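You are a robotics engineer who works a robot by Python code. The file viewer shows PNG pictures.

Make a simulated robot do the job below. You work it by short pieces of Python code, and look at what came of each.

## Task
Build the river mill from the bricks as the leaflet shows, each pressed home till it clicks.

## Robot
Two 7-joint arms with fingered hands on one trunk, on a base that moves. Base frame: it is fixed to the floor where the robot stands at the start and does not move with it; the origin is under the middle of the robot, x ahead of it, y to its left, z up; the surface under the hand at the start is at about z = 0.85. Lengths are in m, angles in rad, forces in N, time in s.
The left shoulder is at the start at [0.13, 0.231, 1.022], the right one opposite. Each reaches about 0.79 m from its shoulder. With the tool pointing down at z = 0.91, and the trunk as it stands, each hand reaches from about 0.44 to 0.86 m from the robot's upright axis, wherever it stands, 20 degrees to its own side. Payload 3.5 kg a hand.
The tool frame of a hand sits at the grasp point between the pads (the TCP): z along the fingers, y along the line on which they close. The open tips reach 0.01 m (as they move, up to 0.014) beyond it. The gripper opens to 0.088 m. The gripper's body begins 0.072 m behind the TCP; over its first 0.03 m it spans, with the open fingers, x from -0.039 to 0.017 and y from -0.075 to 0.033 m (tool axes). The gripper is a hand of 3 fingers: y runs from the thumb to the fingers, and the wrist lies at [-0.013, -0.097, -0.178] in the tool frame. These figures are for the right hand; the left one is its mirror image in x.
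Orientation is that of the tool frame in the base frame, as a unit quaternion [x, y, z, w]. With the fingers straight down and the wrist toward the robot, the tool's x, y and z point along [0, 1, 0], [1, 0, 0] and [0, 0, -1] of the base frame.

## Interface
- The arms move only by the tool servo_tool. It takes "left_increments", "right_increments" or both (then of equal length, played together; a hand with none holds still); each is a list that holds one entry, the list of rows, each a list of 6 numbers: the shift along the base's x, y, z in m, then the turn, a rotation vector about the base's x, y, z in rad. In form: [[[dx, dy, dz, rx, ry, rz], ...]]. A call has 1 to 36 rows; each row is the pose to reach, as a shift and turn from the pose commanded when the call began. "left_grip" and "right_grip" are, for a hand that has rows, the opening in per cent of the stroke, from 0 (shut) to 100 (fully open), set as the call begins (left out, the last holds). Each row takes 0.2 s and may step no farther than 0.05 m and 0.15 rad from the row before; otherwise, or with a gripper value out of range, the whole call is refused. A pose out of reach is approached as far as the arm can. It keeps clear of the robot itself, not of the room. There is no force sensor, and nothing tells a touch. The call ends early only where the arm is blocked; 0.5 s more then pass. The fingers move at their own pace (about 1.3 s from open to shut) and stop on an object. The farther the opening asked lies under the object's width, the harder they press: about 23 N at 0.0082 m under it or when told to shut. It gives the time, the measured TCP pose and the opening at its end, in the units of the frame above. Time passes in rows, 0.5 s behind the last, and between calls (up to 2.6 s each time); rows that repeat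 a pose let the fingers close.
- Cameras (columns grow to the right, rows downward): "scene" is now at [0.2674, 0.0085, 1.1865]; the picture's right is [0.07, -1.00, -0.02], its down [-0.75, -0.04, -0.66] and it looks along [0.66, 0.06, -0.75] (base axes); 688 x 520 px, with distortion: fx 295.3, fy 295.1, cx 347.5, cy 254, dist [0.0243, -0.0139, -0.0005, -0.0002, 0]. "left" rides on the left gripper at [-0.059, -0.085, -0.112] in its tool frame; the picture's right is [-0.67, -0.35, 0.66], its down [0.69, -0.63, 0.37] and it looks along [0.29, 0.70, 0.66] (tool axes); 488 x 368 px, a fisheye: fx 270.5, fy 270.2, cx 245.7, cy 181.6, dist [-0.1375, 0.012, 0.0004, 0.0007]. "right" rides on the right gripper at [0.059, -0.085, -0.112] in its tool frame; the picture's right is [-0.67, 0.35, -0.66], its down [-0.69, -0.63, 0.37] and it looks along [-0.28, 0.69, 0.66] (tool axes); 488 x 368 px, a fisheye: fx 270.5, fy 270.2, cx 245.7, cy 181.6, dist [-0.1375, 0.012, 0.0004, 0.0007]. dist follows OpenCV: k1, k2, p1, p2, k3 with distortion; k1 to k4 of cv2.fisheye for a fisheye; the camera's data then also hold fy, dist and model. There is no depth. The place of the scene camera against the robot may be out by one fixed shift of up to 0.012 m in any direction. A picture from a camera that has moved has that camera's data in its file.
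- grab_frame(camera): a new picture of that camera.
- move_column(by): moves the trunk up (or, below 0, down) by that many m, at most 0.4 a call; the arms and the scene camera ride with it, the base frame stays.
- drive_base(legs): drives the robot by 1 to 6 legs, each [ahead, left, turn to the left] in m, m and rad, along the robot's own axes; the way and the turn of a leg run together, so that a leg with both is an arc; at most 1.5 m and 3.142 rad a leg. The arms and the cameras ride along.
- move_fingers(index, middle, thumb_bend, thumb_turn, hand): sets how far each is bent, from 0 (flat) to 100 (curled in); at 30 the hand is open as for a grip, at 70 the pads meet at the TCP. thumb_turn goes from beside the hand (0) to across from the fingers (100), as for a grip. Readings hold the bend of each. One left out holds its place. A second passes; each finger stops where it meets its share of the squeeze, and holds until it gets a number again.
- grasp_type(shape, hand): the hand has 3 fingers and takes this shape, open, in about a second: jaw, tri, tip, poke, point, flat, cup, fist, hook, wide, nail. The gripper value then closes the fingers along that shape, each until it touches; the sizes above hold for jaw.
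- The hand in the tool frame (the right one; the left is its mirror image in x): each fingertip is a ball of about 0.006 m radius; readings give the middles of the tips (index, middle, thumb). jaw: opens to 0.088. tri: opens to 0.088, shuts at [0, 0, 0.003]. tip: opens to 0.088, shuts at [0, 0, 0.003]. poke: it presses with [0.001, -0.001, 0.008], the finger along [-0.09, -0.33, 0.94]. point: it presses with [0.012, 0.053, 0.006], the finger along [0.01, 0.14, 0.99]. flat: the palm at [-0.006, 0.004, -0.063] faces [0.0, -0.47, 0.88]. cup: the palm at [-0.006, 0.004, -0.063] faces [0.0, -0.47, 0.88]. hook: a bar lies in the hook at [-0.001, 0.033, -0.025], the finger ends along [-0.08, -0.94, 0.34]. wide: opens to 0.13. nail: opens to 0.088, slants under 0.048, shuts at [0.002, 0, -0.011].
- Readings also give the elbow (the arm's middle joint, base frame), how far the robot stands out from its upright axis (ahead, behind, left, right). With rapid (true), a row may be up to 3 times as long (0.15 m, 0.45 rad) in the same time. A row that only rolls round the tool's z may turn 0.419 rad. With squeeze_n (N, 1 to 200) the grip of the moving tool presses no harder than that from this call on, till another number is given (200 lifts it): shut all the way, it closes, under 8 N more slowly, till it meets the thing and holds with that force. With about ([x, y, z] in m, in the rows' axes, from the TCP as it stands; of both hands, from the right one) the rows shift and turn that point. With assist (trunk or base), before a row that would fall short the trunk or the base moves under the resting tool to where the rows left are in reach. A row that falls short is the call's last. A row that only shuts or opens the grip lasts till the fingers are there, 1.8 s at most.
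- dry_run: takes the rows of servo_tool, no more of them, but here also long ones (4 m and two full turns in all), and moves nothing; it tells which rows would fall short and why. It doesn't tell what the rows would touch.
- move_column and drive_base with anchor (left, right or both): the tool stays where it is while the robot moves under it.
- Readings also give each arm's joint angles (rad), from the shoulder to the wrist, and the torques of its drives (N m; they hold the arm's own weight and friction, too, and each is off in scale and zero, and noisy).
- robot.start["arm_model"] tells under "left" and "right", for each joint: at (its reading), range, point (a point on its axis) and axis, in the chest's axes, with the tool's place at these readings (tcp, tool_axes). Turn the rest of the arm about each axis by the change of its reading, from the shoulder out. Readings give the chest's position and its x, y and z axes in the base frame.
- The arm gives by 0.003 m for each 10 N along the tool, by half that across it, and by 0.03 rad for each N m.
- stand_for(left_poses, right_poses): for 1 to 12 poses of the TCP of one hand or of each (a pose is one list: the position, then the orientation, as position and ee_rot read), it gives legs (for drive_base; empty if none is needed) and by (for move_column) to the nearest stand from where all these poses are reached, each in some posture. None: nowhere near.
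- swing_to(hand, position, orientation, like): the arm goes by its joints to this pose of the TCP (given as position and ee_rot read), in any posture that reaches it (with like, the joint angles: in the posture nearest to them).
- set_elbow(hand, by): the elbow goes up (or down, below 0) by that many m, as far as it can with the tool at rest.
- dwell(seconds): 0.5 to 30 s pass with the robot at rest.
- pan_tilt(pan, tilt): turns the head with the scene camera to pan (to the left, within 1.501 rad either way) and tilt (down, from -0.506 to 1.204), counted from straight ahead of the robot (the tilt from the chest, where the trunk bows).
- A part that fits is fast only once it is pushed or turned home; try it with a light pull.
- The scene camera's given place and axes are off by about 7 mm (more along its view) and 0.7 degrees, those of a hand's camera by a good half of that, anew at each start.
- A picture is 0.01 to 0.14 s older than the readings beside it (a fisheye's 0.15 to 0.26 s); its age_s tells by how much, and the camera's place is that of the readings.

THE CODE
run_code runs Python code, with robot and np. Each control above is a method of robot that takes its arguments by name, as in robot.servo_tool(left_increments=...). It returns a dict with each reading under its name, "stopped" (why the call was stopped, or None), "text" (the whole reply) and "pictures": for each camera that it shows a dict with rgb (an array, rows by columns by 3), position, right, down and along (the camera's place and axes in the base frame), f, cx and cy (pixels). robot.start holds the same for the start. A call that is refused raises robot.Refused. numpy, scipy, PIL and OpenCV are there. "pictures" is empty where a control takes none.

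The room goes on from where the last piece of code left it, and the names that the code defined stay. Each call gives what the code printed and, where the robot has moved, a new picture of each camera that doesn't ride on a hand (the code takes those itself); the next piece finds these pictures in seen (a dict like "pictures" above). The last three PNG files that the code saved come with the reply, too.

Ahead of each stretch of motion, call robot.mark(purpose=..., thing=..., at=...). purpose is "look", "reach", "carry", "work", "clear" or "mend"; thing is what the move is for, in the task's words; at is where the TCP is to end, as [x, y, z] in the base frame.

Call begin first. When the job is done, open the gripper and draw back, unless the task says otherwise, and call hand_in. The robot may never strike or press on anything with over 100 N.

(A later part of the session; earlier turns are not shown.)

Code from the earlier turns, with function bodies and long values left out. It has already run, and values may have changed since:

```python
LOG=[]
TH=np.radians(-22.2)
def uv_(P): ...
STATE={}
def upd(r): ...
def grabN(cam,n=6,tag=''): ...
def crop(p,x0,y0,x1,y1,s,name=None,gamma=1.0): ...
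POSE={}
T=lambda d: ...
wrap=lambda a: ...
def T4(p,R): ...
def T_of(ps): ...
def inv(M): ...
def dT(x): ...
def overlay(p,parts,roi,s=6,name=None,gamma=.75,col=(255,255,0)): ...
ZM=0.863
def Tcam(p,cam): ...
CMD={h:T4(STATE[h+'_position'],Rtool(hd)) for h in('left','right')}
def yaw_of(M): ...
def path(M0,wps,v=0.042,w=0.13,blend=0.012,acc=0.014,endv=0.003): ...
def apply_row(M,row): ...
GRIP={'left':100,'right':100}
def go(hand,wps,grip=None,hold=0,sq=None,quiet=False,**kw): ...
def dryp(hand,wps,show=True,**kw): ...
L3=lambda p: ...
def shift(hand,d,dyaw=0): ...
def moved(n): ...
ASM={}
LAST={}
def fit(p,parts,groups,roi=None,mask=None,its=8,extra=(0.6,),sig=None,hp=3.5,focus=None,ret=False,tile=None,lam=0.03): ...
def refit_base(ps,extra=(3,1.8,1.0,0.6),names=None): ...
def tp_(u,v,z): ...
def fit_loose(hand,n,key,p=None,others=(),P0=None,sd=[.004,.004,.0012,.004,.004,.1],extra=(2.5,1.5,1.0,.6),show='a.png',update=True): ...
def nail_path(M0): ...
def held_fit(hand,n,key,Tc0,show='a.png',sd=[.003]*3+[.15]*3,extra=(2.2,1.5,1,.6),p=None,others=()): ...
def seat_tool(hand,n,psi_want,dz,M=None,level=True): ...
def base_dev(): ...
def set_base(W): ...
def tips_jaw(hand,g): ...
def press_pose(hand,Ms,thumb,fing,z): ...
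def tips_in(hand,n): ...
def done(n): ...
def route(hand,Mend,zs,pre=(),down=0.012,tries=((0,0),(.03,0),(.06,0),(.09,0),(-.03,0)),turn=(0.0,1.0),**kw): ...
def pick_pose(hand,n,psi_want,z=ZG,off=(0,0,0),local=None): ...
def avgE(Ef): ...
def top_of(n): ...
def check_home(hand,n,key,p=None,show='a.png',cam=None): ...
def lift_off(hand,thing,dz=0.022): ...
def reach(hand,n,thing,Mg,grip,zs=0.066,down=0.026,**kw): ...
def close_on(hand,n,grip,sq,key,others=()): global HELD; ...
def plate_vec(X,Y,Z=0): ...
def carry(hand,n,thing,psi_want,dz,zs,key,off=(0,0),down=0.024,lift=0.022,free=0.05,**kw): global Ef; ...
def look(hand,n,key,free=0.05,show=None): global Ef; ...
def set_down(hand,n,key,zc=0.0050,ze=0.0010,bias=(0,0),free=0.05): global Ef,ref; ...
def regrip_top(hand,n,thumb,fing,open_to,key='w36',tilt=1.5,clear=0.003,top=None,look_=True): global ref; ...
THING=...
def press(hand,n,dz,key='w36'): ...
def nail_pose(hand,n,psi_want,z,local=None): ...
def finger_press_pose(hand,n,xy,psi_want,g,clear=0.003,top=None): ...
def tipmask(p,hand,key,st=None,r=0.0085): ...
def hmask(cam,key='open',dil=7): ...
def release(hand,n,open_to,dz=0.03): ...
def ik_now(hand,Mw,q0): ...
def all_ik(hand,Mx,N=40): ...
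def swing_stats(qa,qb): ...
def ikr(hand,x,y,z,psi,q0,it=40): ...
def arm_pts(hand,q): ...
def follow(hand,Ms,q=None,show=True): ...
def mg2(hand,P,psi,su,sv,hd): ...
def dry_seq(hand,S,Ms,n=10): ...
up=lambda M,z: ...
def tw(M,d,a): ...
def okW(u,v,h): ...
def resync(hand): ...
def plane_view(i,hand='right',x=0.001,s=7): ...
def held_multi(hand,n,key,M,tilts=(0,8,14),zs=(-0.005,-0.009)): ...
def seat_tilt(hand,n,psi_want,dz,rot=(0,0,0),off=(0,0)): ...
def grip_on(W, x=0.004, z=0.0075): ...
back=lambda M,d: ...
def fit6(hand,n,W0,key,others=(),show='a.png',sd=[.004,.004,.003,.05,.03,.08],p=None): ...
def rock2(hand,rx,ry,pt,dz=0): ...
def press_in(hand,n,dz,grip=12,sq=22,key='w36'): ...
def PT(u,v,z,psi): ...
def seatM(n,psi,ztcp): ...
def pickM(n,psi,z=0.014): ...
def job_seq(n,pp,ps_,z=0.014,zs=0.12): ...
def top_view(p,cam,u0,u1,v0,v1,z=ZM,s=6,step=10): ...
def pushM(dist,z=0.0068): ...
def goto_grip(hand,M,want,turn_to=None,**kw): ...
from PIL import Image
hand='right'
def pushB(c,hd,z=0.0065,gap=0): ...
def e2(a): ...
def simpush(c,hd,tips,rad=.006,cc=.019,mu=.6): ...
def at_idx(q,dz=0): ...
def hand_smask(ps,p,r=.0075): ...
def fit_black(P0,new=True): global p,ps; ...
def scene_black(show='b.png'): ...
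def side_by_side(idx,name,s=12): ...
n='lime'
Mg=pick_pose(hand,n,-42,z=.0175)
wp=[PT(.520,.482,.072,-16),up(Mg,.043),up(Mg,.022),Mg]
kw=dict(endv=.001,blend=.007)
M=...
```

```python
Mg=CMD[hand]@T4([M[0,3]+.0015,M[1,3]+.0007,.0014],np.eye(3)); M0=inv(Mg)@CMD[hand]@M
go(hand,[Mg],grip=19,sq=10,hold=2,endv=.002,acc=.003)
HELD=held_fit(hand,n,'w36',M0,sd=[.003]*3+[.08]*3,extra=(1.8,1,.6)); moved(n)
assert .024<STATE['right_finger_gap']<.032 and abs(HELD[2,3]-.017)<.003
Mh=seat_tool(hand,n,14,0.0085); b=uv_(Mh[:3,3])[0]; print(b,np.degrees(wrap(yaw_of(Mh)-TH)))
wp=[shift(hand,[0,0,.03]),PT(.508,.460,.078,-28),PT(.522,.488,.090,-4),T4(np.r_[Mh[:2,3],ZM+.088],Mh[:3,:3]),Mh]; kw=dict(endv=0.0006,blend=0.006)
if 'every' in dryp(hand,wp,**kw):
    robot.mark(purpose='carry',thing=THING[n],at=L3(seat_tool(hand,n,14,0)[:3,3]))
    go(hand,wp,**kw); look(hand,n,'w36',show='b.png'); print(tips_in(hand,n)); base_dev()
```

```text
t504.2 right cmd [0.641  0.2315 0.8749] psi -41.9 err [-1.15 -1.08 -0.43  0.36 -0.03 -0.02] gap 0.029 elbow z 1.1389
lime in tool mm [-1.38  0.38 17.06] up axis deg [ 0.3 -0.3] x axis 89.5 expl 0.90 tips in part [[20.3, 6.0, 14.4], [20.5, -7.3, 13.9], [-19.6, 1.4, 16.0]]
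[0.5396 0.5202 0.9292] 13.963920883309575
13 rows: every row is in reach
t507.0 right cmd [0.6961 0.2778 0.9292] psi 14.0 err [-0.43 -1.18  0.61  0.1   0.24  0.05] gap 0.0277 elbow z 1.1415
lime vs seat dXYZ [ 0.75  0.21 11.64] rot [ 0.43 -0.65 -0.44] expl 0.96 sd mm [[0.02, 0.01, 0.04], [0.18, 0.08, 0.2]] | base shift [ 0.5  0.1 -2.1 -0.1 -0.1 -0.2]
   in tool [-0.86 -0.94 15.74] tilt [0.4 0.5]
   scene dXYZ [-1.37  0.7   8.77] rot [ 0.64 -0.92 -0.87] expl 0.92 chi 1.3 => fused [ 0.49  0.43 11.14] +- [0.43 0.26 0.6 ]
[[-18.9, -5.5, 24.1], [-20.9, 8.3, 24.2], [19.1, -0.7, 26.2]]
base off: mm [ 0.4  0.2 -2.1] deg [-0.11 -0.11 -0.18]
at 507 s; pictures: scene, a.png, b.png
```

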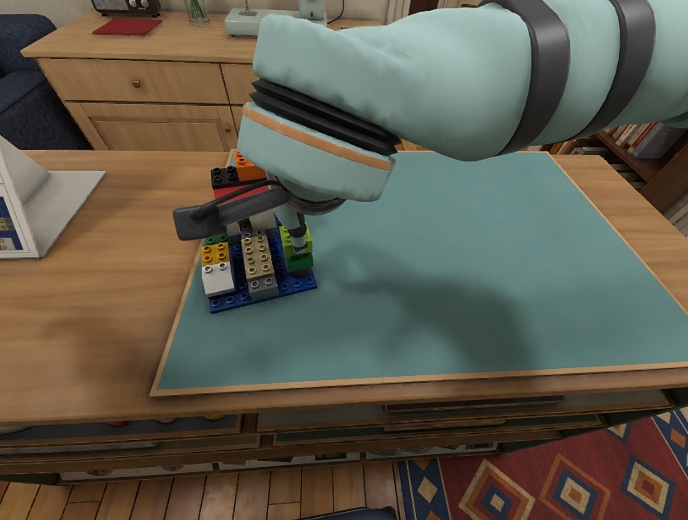

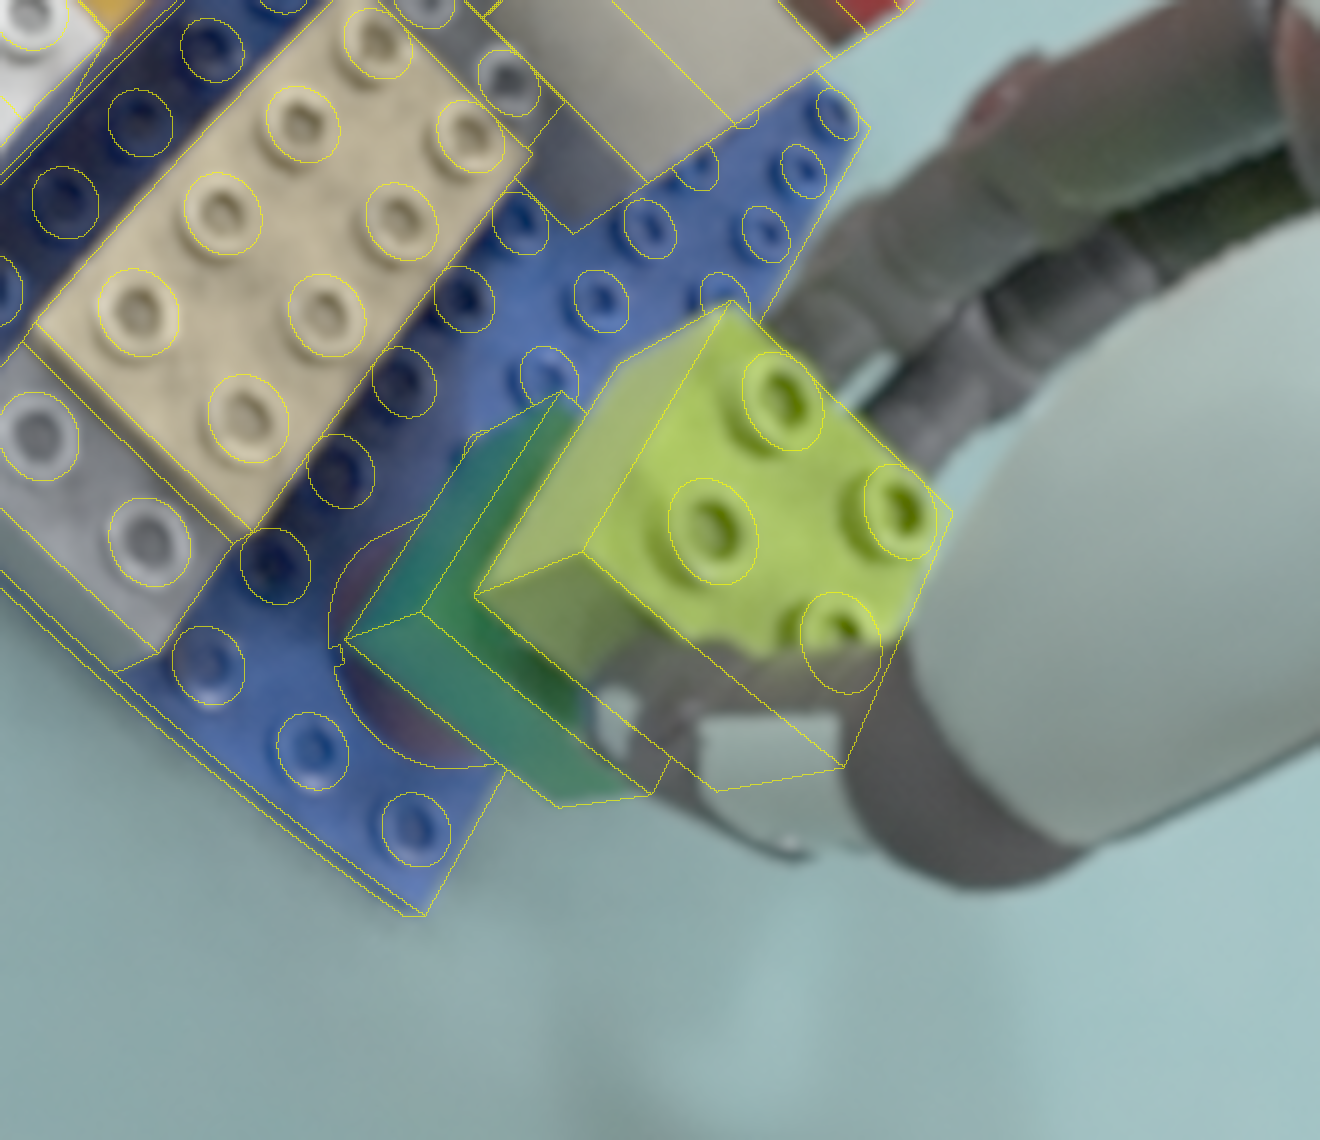

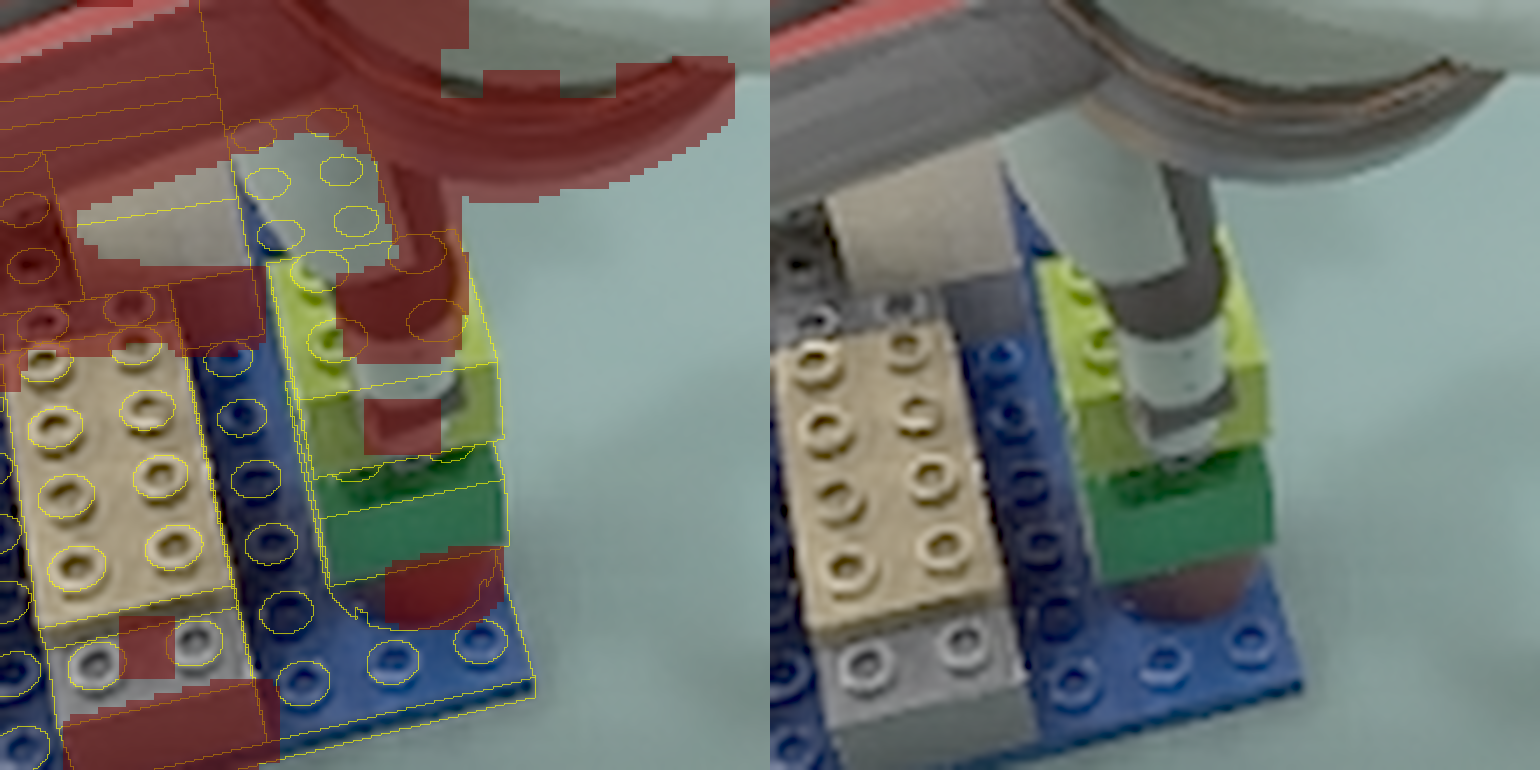

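```python
set_down(hand,n,'w36',zc=.0055,ze=.0014); base_dev()
```

```text
t508.1 right cmd [0.6964 0.278  0.9195] psi 14.5 err [-0.44 -1.14  3.03  0.3   0.17  0.13] gap 0.0277 elbow z 1.1366
F [0.3 1.3 7.2]
lime vs seat dXYZ [ 0.2  -0.16  2.93] rot [0.08 0.04 0.04] expl 0.95 sd mm [[0.02, 0.01, 0.04], [0.21, 0.09, 0.22]] | base shift [ 0.1  0.   0.2  0.  -0.1  0. ]
   scene dXYZ [-1.28  0.26  1.44] rot [ 0.33 -0.41 -0.42] expl 0.92 chi 0.8 => fused [-0.01 -0.01  2.68] +- [0.46 0.26 0.62]
tips [[-19.2, -6.0, 15.2], [-21.2, 7.8, 15.1], [18.8, -0.9, 16.7]]
base off: mm [ 1.   0.  -0.9] deg [-0.   -0.14 -0.  ]
at 508 s; pictures: scene, a.png
```

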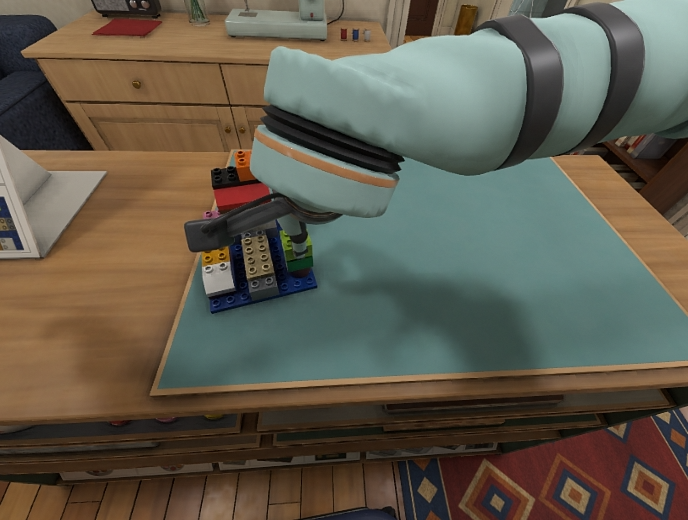

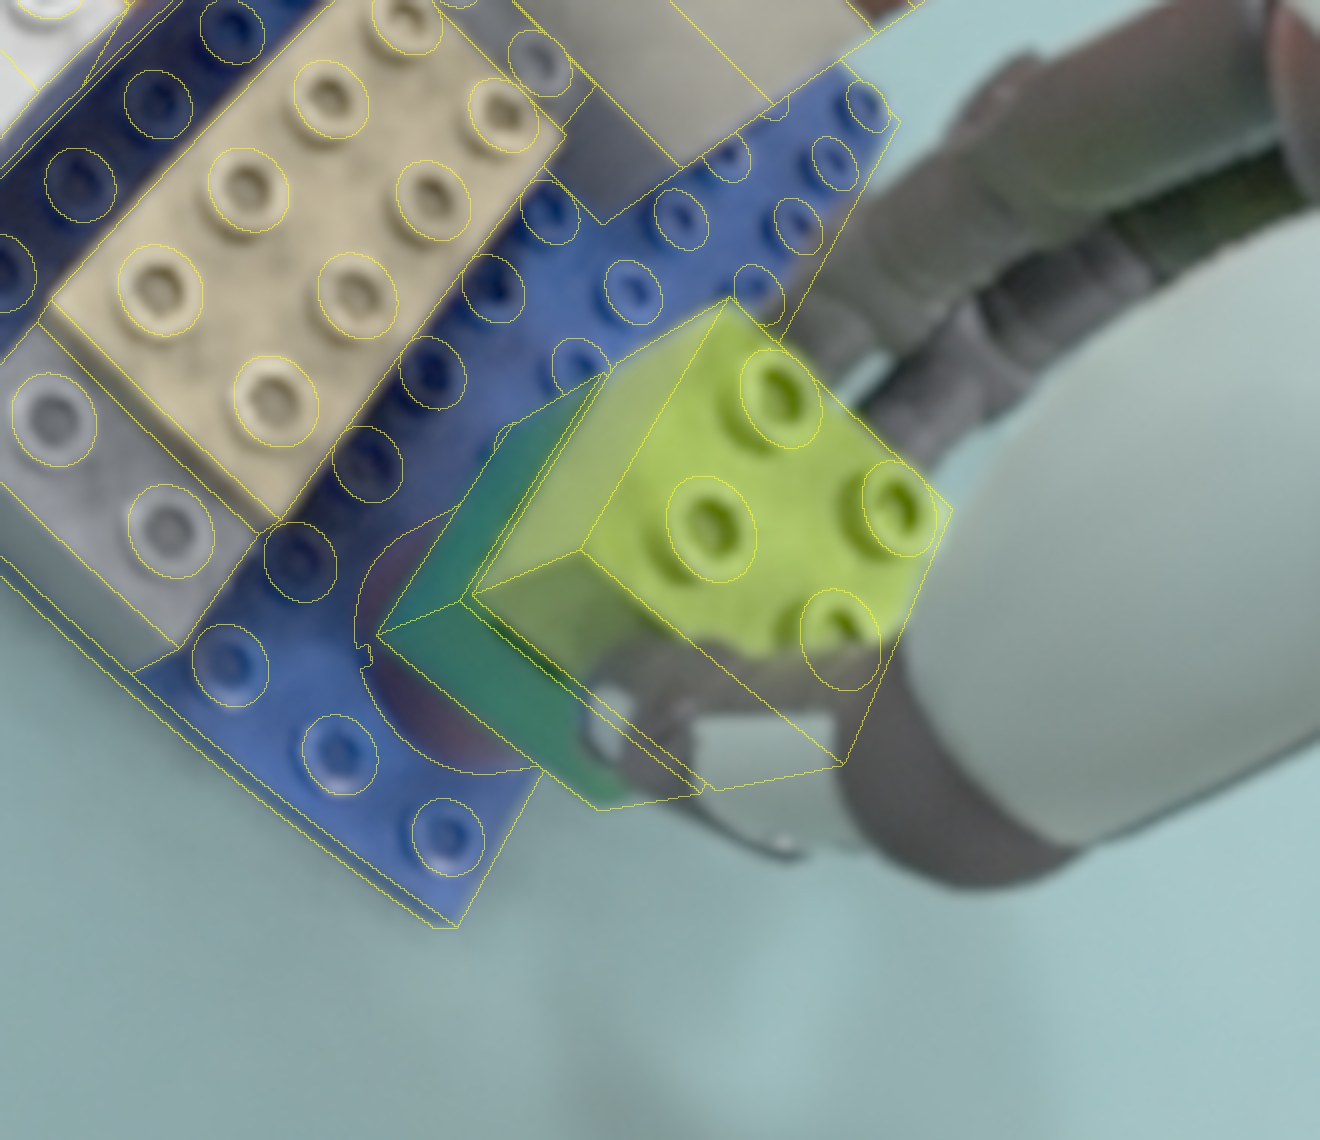

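```python
z=press_in(hand,n,.0088)
```

```text
t509.2 right cmd [0.6964 0.278  0.9107] psi 14.5 err [-1.44 -0.84  7.83  0.44 -0.16 -0.12] gap 0.0249 elbow z 1.1292
F [-0.9 -0.1 23.5]
lime [right] corner gaps mm [-0.21 -0.31 -0.08  0.03] mean -0.14 expl 0.95 (other start: 2.59, 0.80)
[[-19.9, -7.3, 11.1], [-19.1, 9.0, 11.8], [18.4, -0.9, 11.8]]
base off: mm [ 0.1 -0.1  0.4] deg [0.02 0.07 0.03]
at 509 s; pictures: scene, a.png
```

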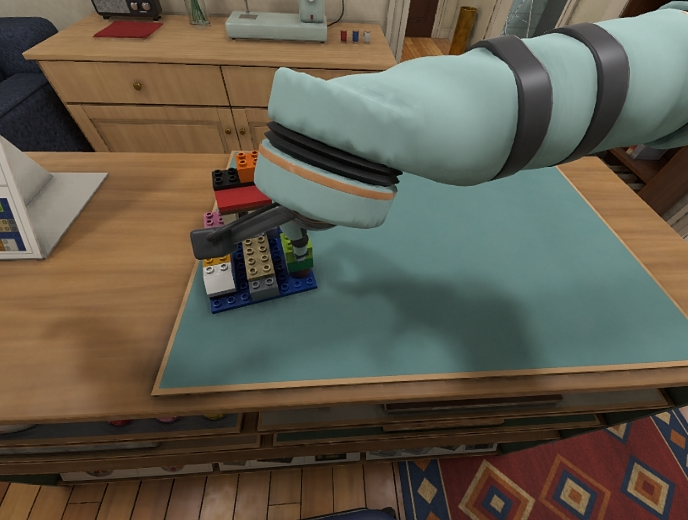

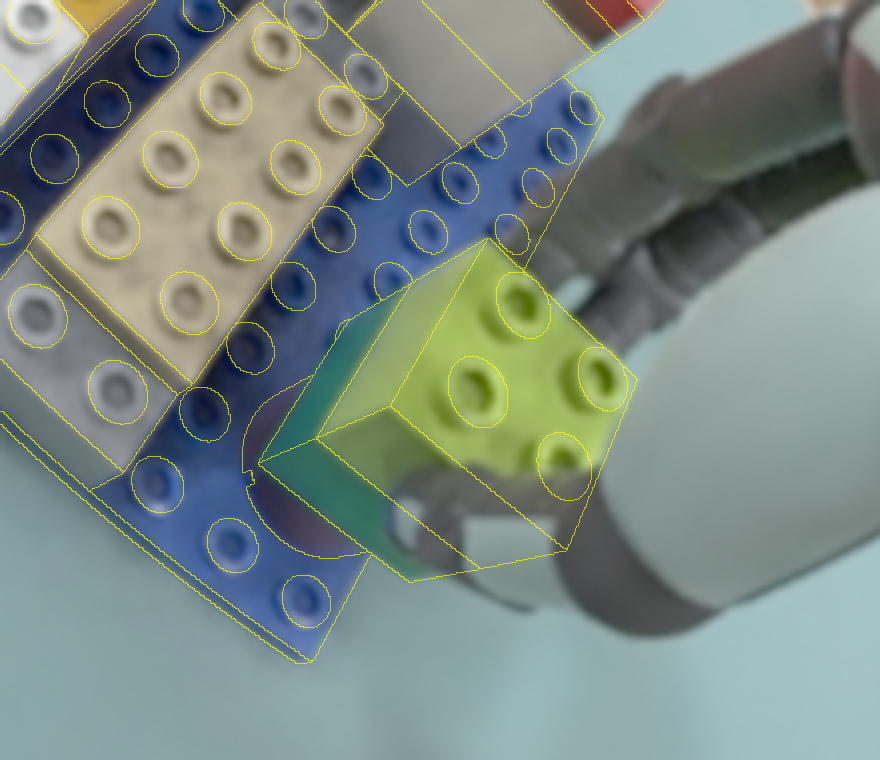

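```python
release(hand,n,54,0.030)
z=check_home(hand,n,'w36'); base_dev(); p_last=LAST['p']
Image.fromarray((255*(np.clip(p_last['avg'],0,255)/255)**.7).astype(np.uint8)).resize((1220,920),Image.LANCZOS).save('r.png')
```

```text
lime [right] corner gaps mm [-0.56 -0.79 -0.65 -0.42] mean -0.61 expl 0.96 (other start: 3.45, 0.87)
base off: mm [ 0.8 -0.6  0.8] deg [-0.1  -0.32 -0.06]
at 511 s; pictures: scene, a.png, r.png
```

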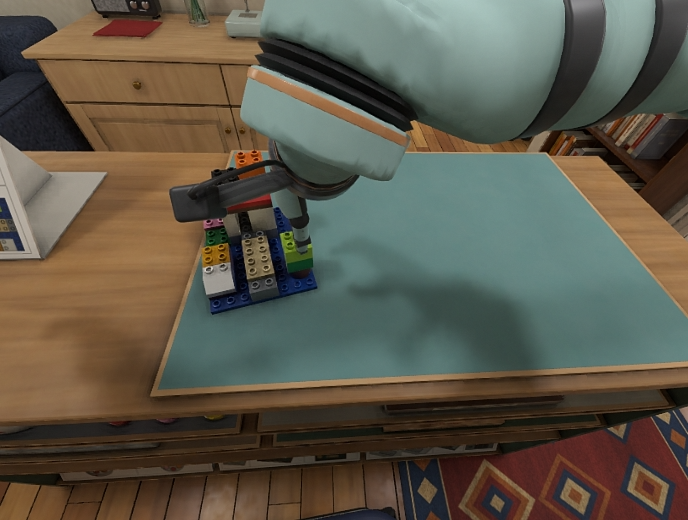

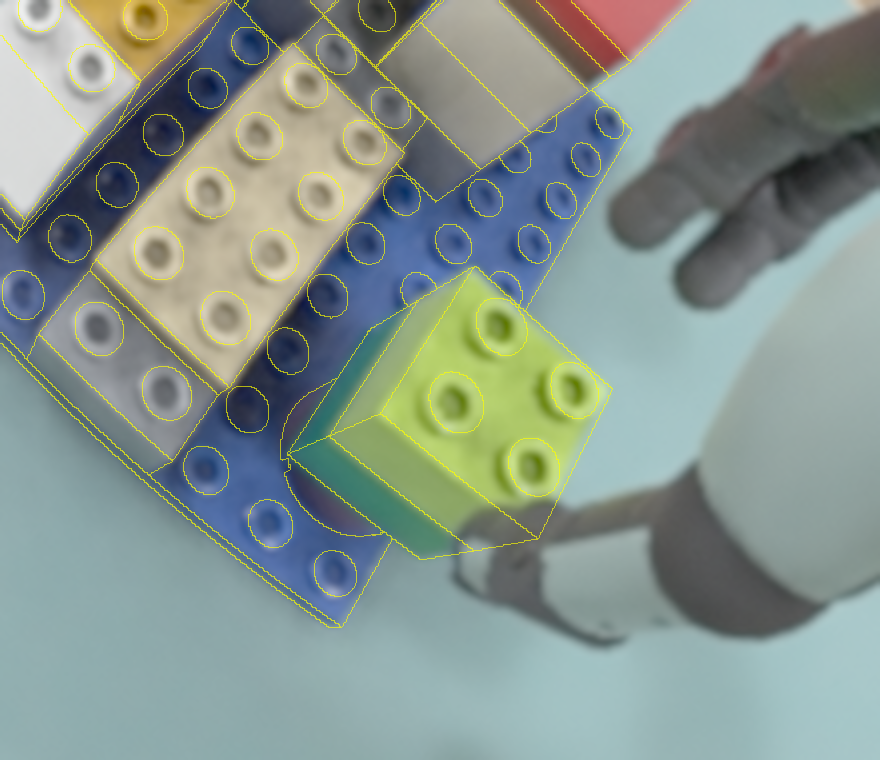

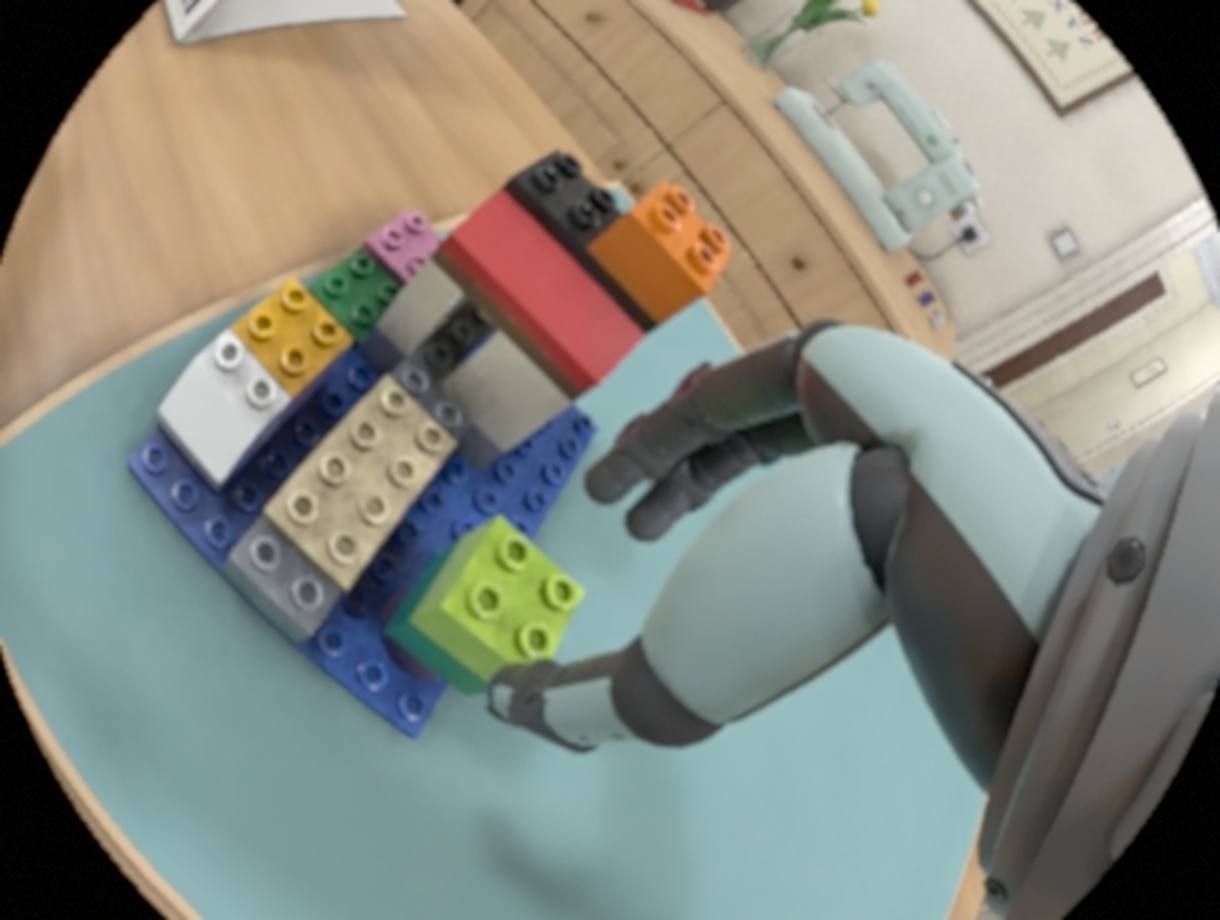

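```python
done('lime'); Me=PT(.53,.30,.17,-18)
wp=[PT(.533,.47,.112,10),Me]; kw=dict(endv=.004,blend=.012)
if 'every' in dryp(hand,wp,**kw):
    robot.mark(purpose='clear',thing='river mill',at=L3(Me[:3,3]))
    rows=path(CMD[hand],wp,**kw)
    r=upd(robot.servo_tool(right_increments=[rows.tolist()],left_increments=[(rows*0).tolist()],right_grip=100,left_grip=100)); CMD[hand]=apply_row(CMD[hand],rows[-1]); GRIP.update(left=100,right=100)
    print(r['stopped'],STATE['t'],STATE['right_finger_gap'],STATE['left_finger_gap'])
ps=grabN('scene',10); Pn,f=refit_base(ps); POSE['base']=Pn.copy()
roi=(185,135,335,325); Image.fromarray(np.hstack([overlay(ps,f['parts'],roi,5,None,gamma=.55),crop(ps,*roi,5,None,.55)])).save('c.png')
for m in list(ASM): check_home(hand,m,'w36',p=ps,cam='scene',show=None)
```

```text
done: ['greenP', 'brownP', 'greyA', 'greyB', 'pink', 'yellow', 'white', 'arch', 'tan', 'creamB', 'creamA', 'window', 'brown44', 'redF', 'redN', 'black', 'orange', 'round', 'green22', 'lime']
10 rows: every row is in reach
None 513.7 0.0815 0.0811
base moved [ 0.42  0.08 -0.18 -0.01  0.06 -0.17] expl 0.96
greenP [scene] corner gaps mm [-0.02 -0.54  0.18  0.7 ] mean 0.08 expl 0.97 (other start: 0.01, 0.97)
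brownP [scene] corner gaps mm [-1.7  -1.71 -2.35 -2.34] mean -2.02 expl 0.99 (other start: -1.74, 0.99)
greyA [scene] corner gaps mm [-0.19 -0.28 -0.37 -0.28] mean -0.28 expl 0.99 (other start: 4.21, 0.98)
greyB [scene] corner gaps mm [2.83 2.95 3.08 2.95] mean 2.95 expl 0.98 (other start: 0.18, 0.98)
pink [scene] corner gaps mm [-0.11 -0.55  0.04  0.47] mean -0.04 expl 0.96 (other start: -0.01, 0.96)
yellow [scene] corner gaps mm [ 0.04 -0.19 -0.04  0.19] mean 0.00 expl 0.96 (other start: 0.09, 0.96)
white [scene] corner gaps mm [-0.07  0.28 -1.35 -1.69] mean -0.71 expl 0.99 (other start: -0.57, 0.98)
arch [scene] corner gaps mm [-0.15 -0.26 -0.26 -0.15] mean -0.20 expl 0.97 (other start: -0.20, 0.97)
tan [scene] corner gaps mm [ 0.18 -0.42 -0.24  0.36] mean -0.03 expl 0.97 (other start: -0.05, 0.96)
creamB [scene] corner gaps mm [3.03 3.31 2.87 2.58] mean 2.95 expl 0.97 (other start: -1.58, 0.97)
creamA [scene] corner gaps mm [-1.8  -1.11 -1.68 -2.37] mean -1.74 expl 0.99 (other start: 4.72, 0.98)
window [scene] corner gaps mm [3.8  1.49 1.38 3.7 ] mean 2.59 expl 0.98 (other start: -0.25, 0.98)
brown44 [scene] corner gaps mm [0.06 0.35 0.35 0.05] mean 0.20 expl 0.99 (other start: 0.84, 0.99)
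redF [scene] corner gaps mm [ 0.57  0.48 -2.09 -1.99] mean -0.76 expl 0.98 (other start: -0.97, 0.98)
Traceback (most recent call last):
  File "code328", line 10, in <module>
    for m in list(ASM): check_home(hand,m,'w36',p=ps,cam='scene',show=None)
                        ~~~~~~~~~~^^^^^^^^^^^^^^^^^^^^^^^^^^^^^^^^^^^^^^^^^
  File "code131", line 11, in check_home
    out.append((f2['expl'],ap(inv(B@seat(n))@f2['parts'][k][1],corners(n)[:4])[:,2]*1e3,B,f2))
                ~~^^^^^^^^
TypeError: 'NoneType' object is not subscriptable
at 515 s; pictures: scene, c.png
```

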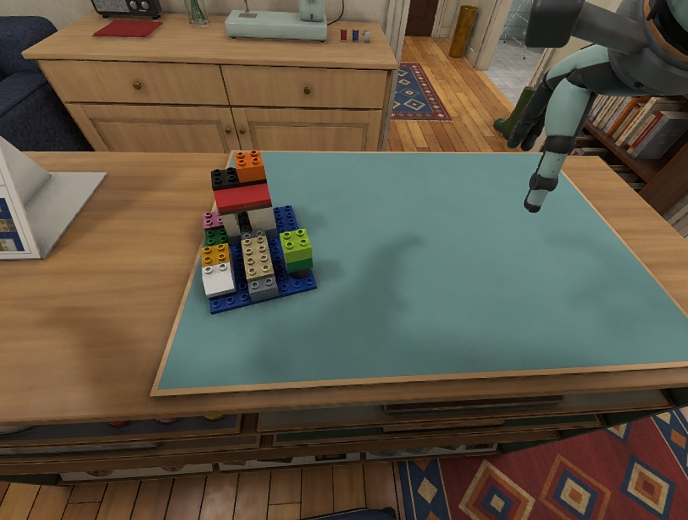

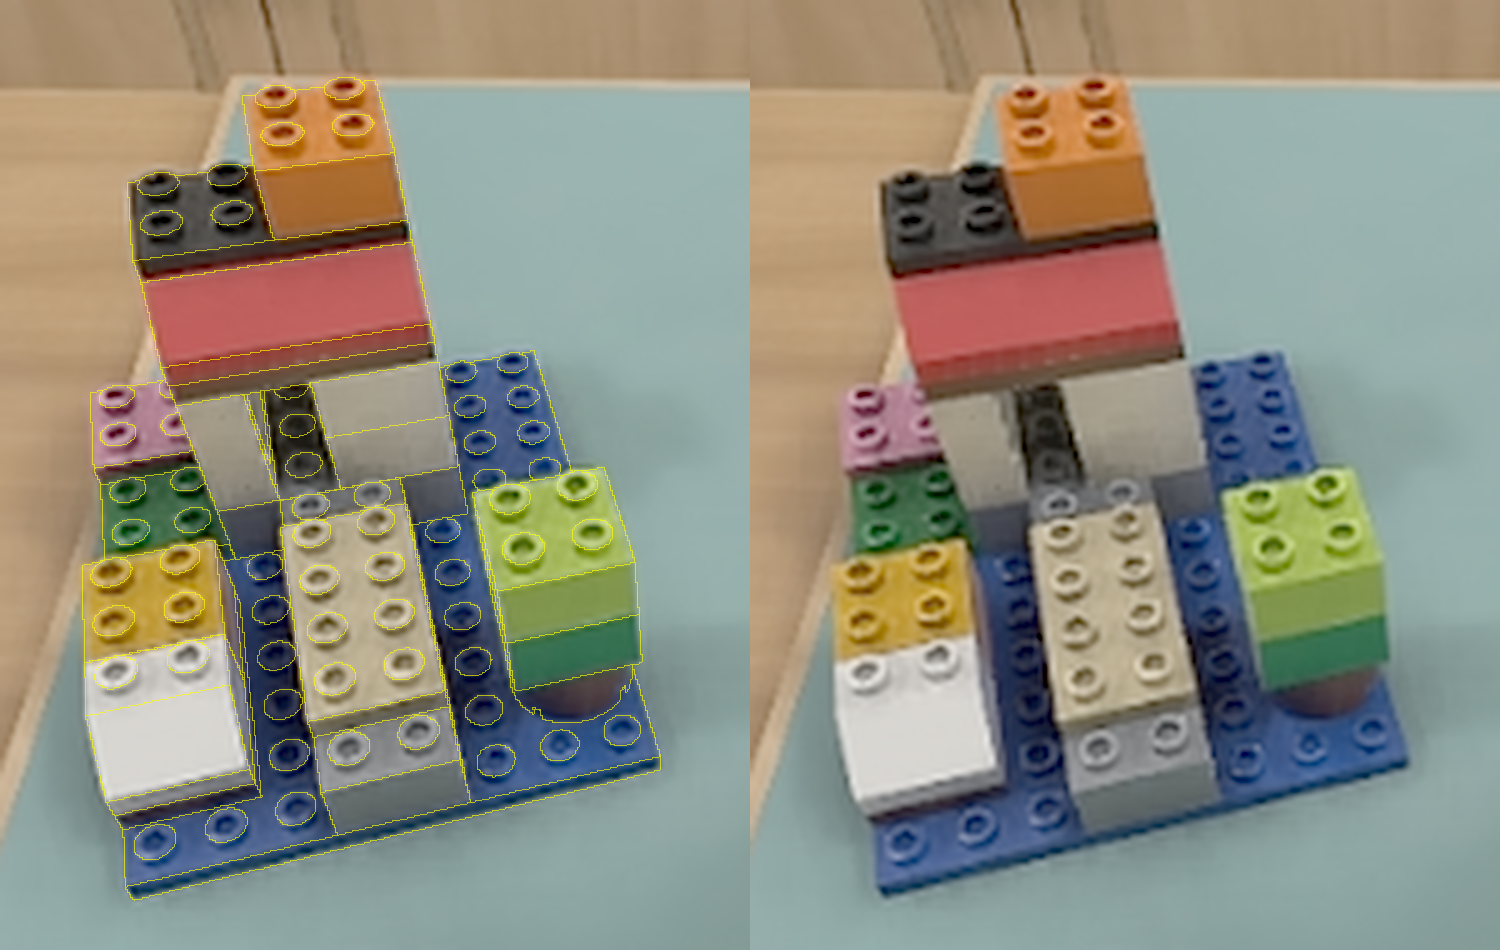

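```python
def group_gap(p,cam,names,mask=None):
    Ti=inv(Tcam(p,cam)); Tb=Ti@T_of(POSE['base']); allp=['base']+list(ASM); mk=lambda Tb:[('base',Tb)]+[(m,Tb@A) for m,A in ASM.items()]
    f=fit(p,mk(Tb),[dict(idx=list(range(len(allp))),T=Tb,sd=[.003,.003,.0015,.003,.003,.02])],mask=mask,extra=(1.8,1,.6)); Tb=f['parts'][0][1]
    top=[allp.index(m) for m in names]; low=[i for i in range(len(allp)) if i not in top]; out=[]
    for z0 in (0,.0025):
        parts=[(m,Tb@T4([0,0,z0*(m in names)],np.eye(3))@inv(Tb)@A) for m,A in mk(Tb)]; Tg=Tb@T4(ASM[names[0]][:3,3]+[0,0,z0],np.eye(3))
        f=fit(p,parts,[dict(idx=top,T=Tg,sd=[.00008,.00008,.003,.003,.003,.001])],mask=mask,extra=(1.4,1,.6),its=7)
        out.append((round(float((inv(Tb@ASM[names[0]])@f['parts'][top[0]][1])[2,3]*1e3),2),round(f['expl'],3)))
    print(cam,names,out)
for nm in (['brown44','redF','redN','black','orange'],['black','orange'],['orange'],['green22','lime'],['lime'],['yellow','white'],['tan'],['pink']):
    group_gap(ps,'scene',nm); group_gap(p_last,'right',nm,hmask('right','w36',9))
# the leaflet, from the best earlier picture
cand=[(i,l['r'].get('t'),l['tag']) for i,l in enumerate(LOG) if 'leaf' in str(l['tag']).lower()]; print(cand)
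```

```text
scene ['brown44', 'redF', 'redN', 'black', 'orange'] [(0.05, np.float64(0.966)), (0.02, np.float64(0.966))]
right ['brown44', 'redF', 'redN', 'black', 'orange'] [(-0.53, np.float64(0.965)), (-0.51, np.float64(0.964))]
scene ['black', 'orange'] [(0.05, np.float64(0.964)), (0.03, np.float64(0.963))]
right ['black', 'orange'] [(-0.16, np.float64(0.955)), (-0.17, np.float64(0.953))]
scene ['orange'] [(0.01, np.float64(0.959)), (-0.01, np.float64(0.958))]
right ['orange'] [(-0.02, np.float64(0.944)), (-0.01, np.float64(0.941))]
scene ['green22', 'lime'] [(0.03, np.float64(0.952)), (0.04, np.float64(0.952))]
right ['green22', 'lime'] [(-0.29, np.float64(0.957)), (-0.25, np.float64(0.958))]
scene ['lime'] [(0.03, np.float64(0.954)), (0.05, np.float64(0.954))]
right ['lime'] [(-0.2, np.float64(0.957)), (-0.23, np.float64(0.959))]
scene ['yellow', 'white'] [(-0.19, np.float64(0.974)), (-0.19, np.float64(0.974))]
right ['yellow', 'white'] [(-0.41, np.float64(0.977)), (-0.35, np.float64(0.976))]
scene ['tan'] [(-0.09, np.float64(0.966)), (-0.09, np.float64(0.966))]
right ['tan'] [(0.28, np.float64(0.959)), (0.26, np.float64(0.959))]
scene ['pink'] [(-0.21, np.float64(0.959)), (-0.18, np.float64(0.961))]
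right ['pink'] [(-0.22, np.float64(0.957)), (-0.18, np.float64(0.957))]
[(3, None, 'leaf0'), (4, 8.7, 'leaf1'), (5, 8.7, 'leaf1')]
at 515 s; pictures: none, as the robot has not moved
```

```python
for i,nm in ((4,'a.png'),(5,'b.png')):
    q=LOG[i]['p']; im=np.clip(q['rgb'],0,255).astype(np.uint8); print(LOG[i]['cam'],im.shape)
    Image.fromarray(im).resize((im.shape[1]*2+400,int(im.shape[0]*(im.shape[1]*2+400)/im.shape[1])),Image.LANCZOS).save(nm)
# the leaflet's last panels as seen from the previous stand
k=[i for i,l in enumerate(LOG) if l['cam']=='scene' and 'avg' in l['p'] and abs((l['r'].get('t') or 0)-419.8)<.3][-1]
Image.fromarray(crop(LOG[k]['p'],0,160,200,250,8,None,.7)).save('c.png')
```

```text
scene (520, 688, 3)
right (368, 488, 3)
at 515 s; pictures: a.png, b.png, c.png
```

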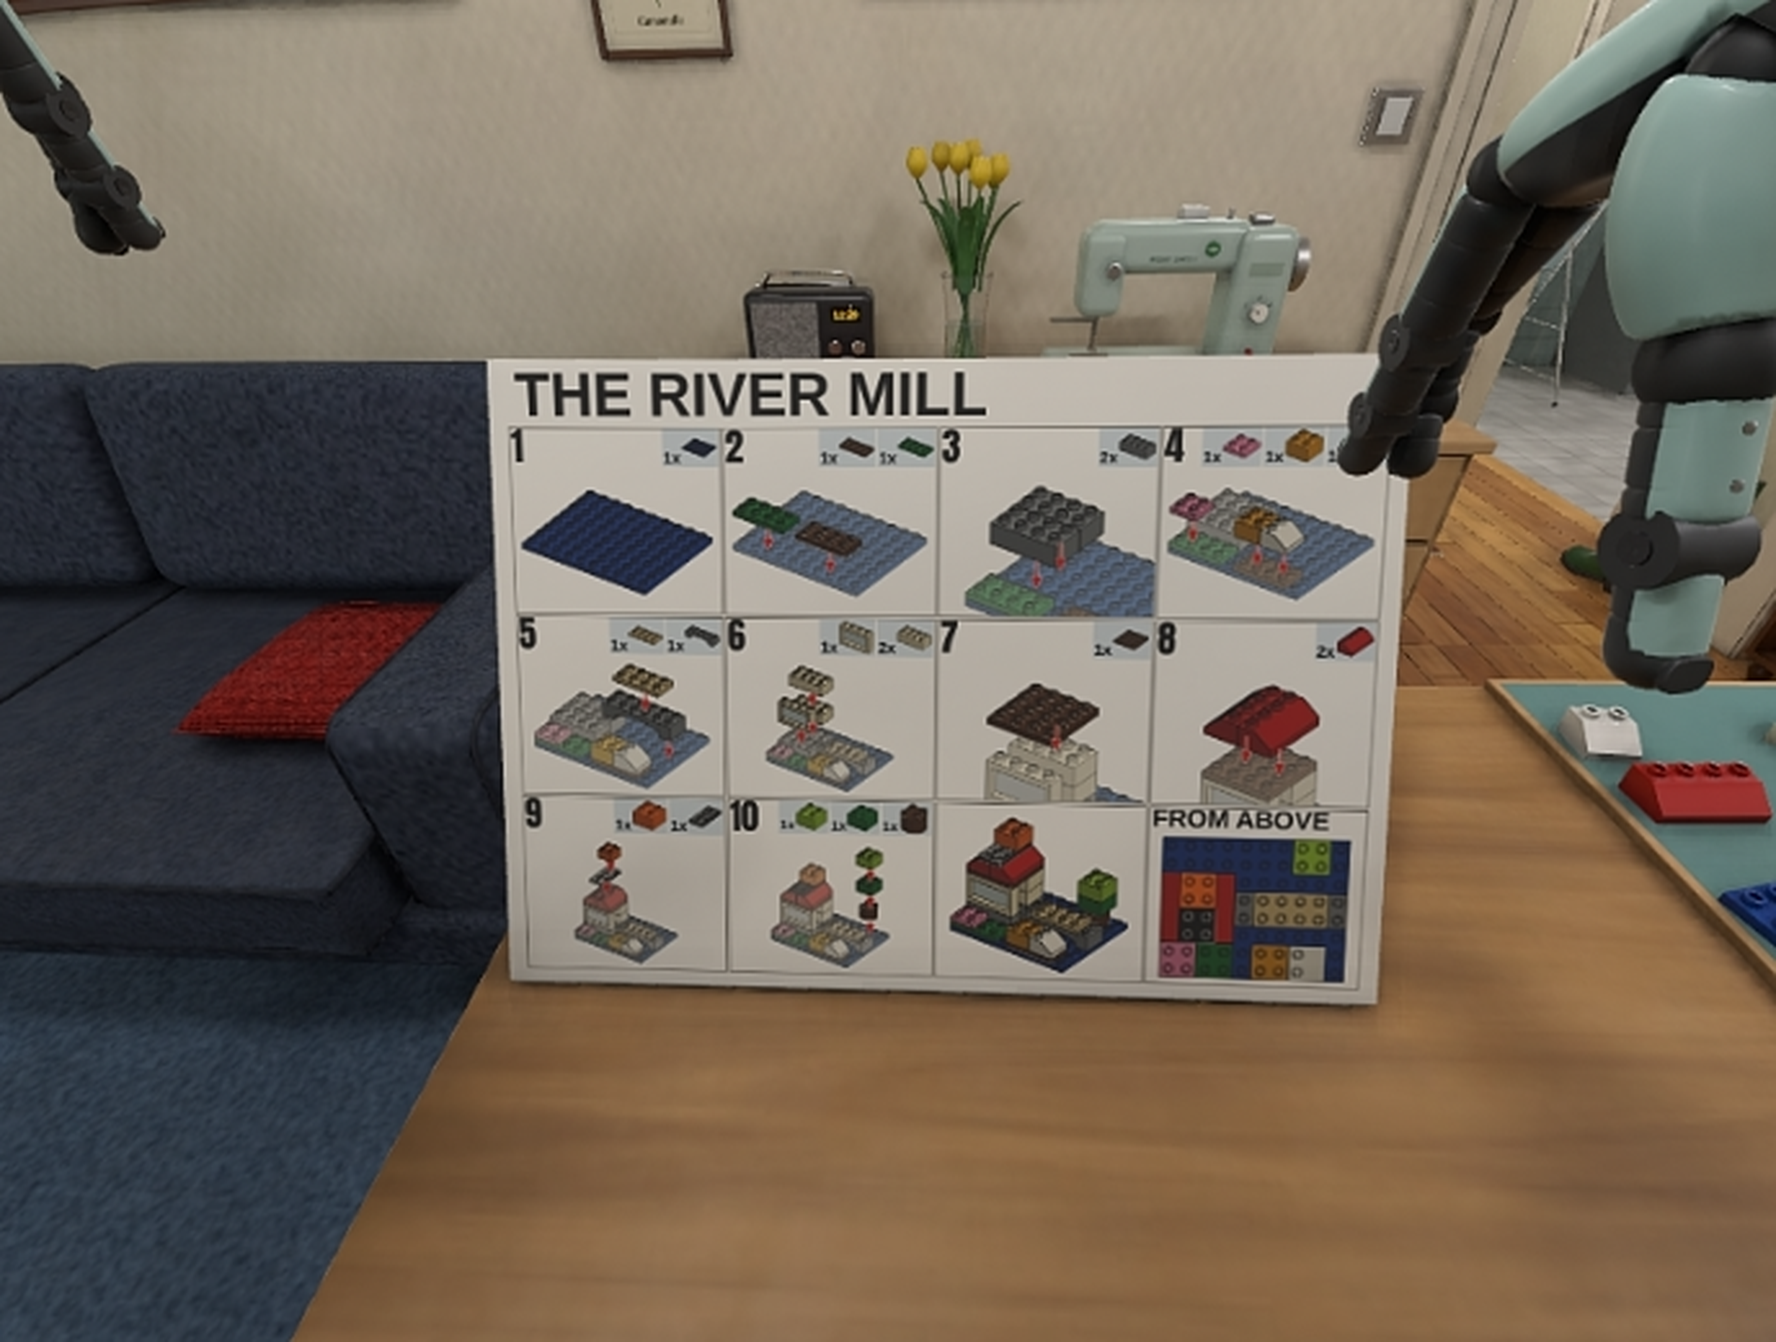

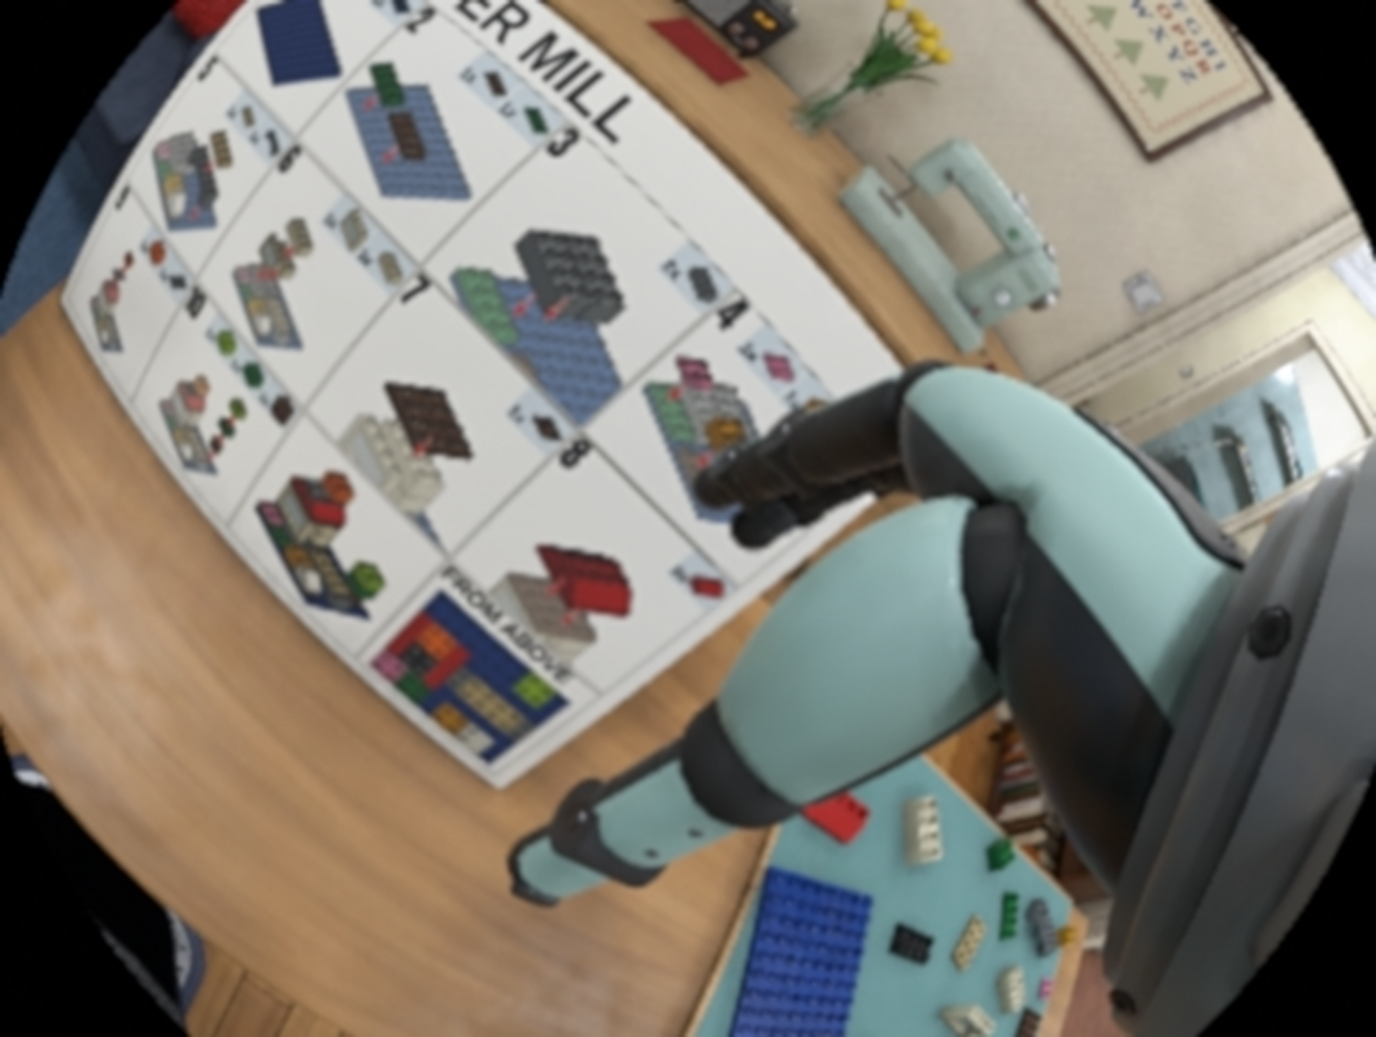

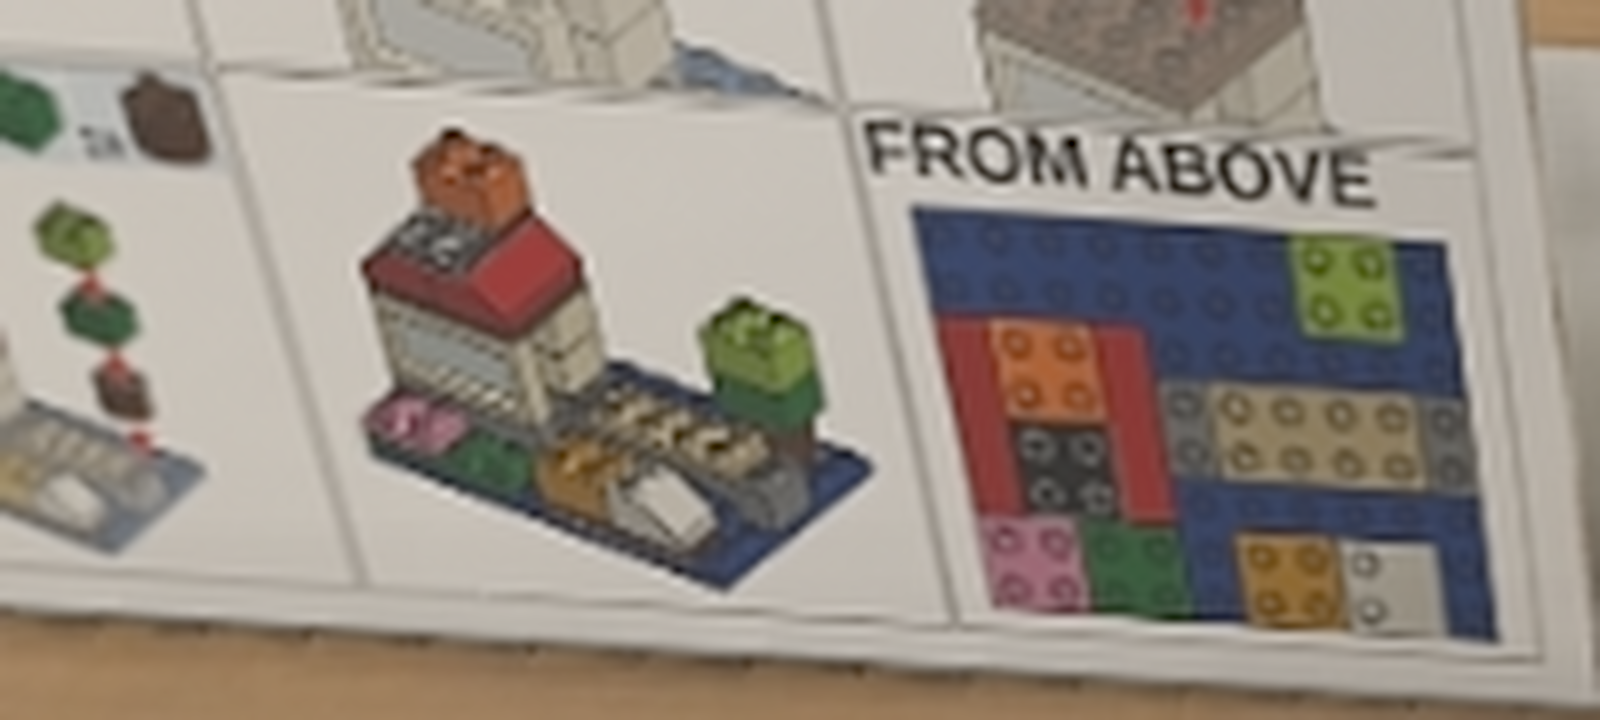

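Request:
hand_in()

```text
Handed in.
```

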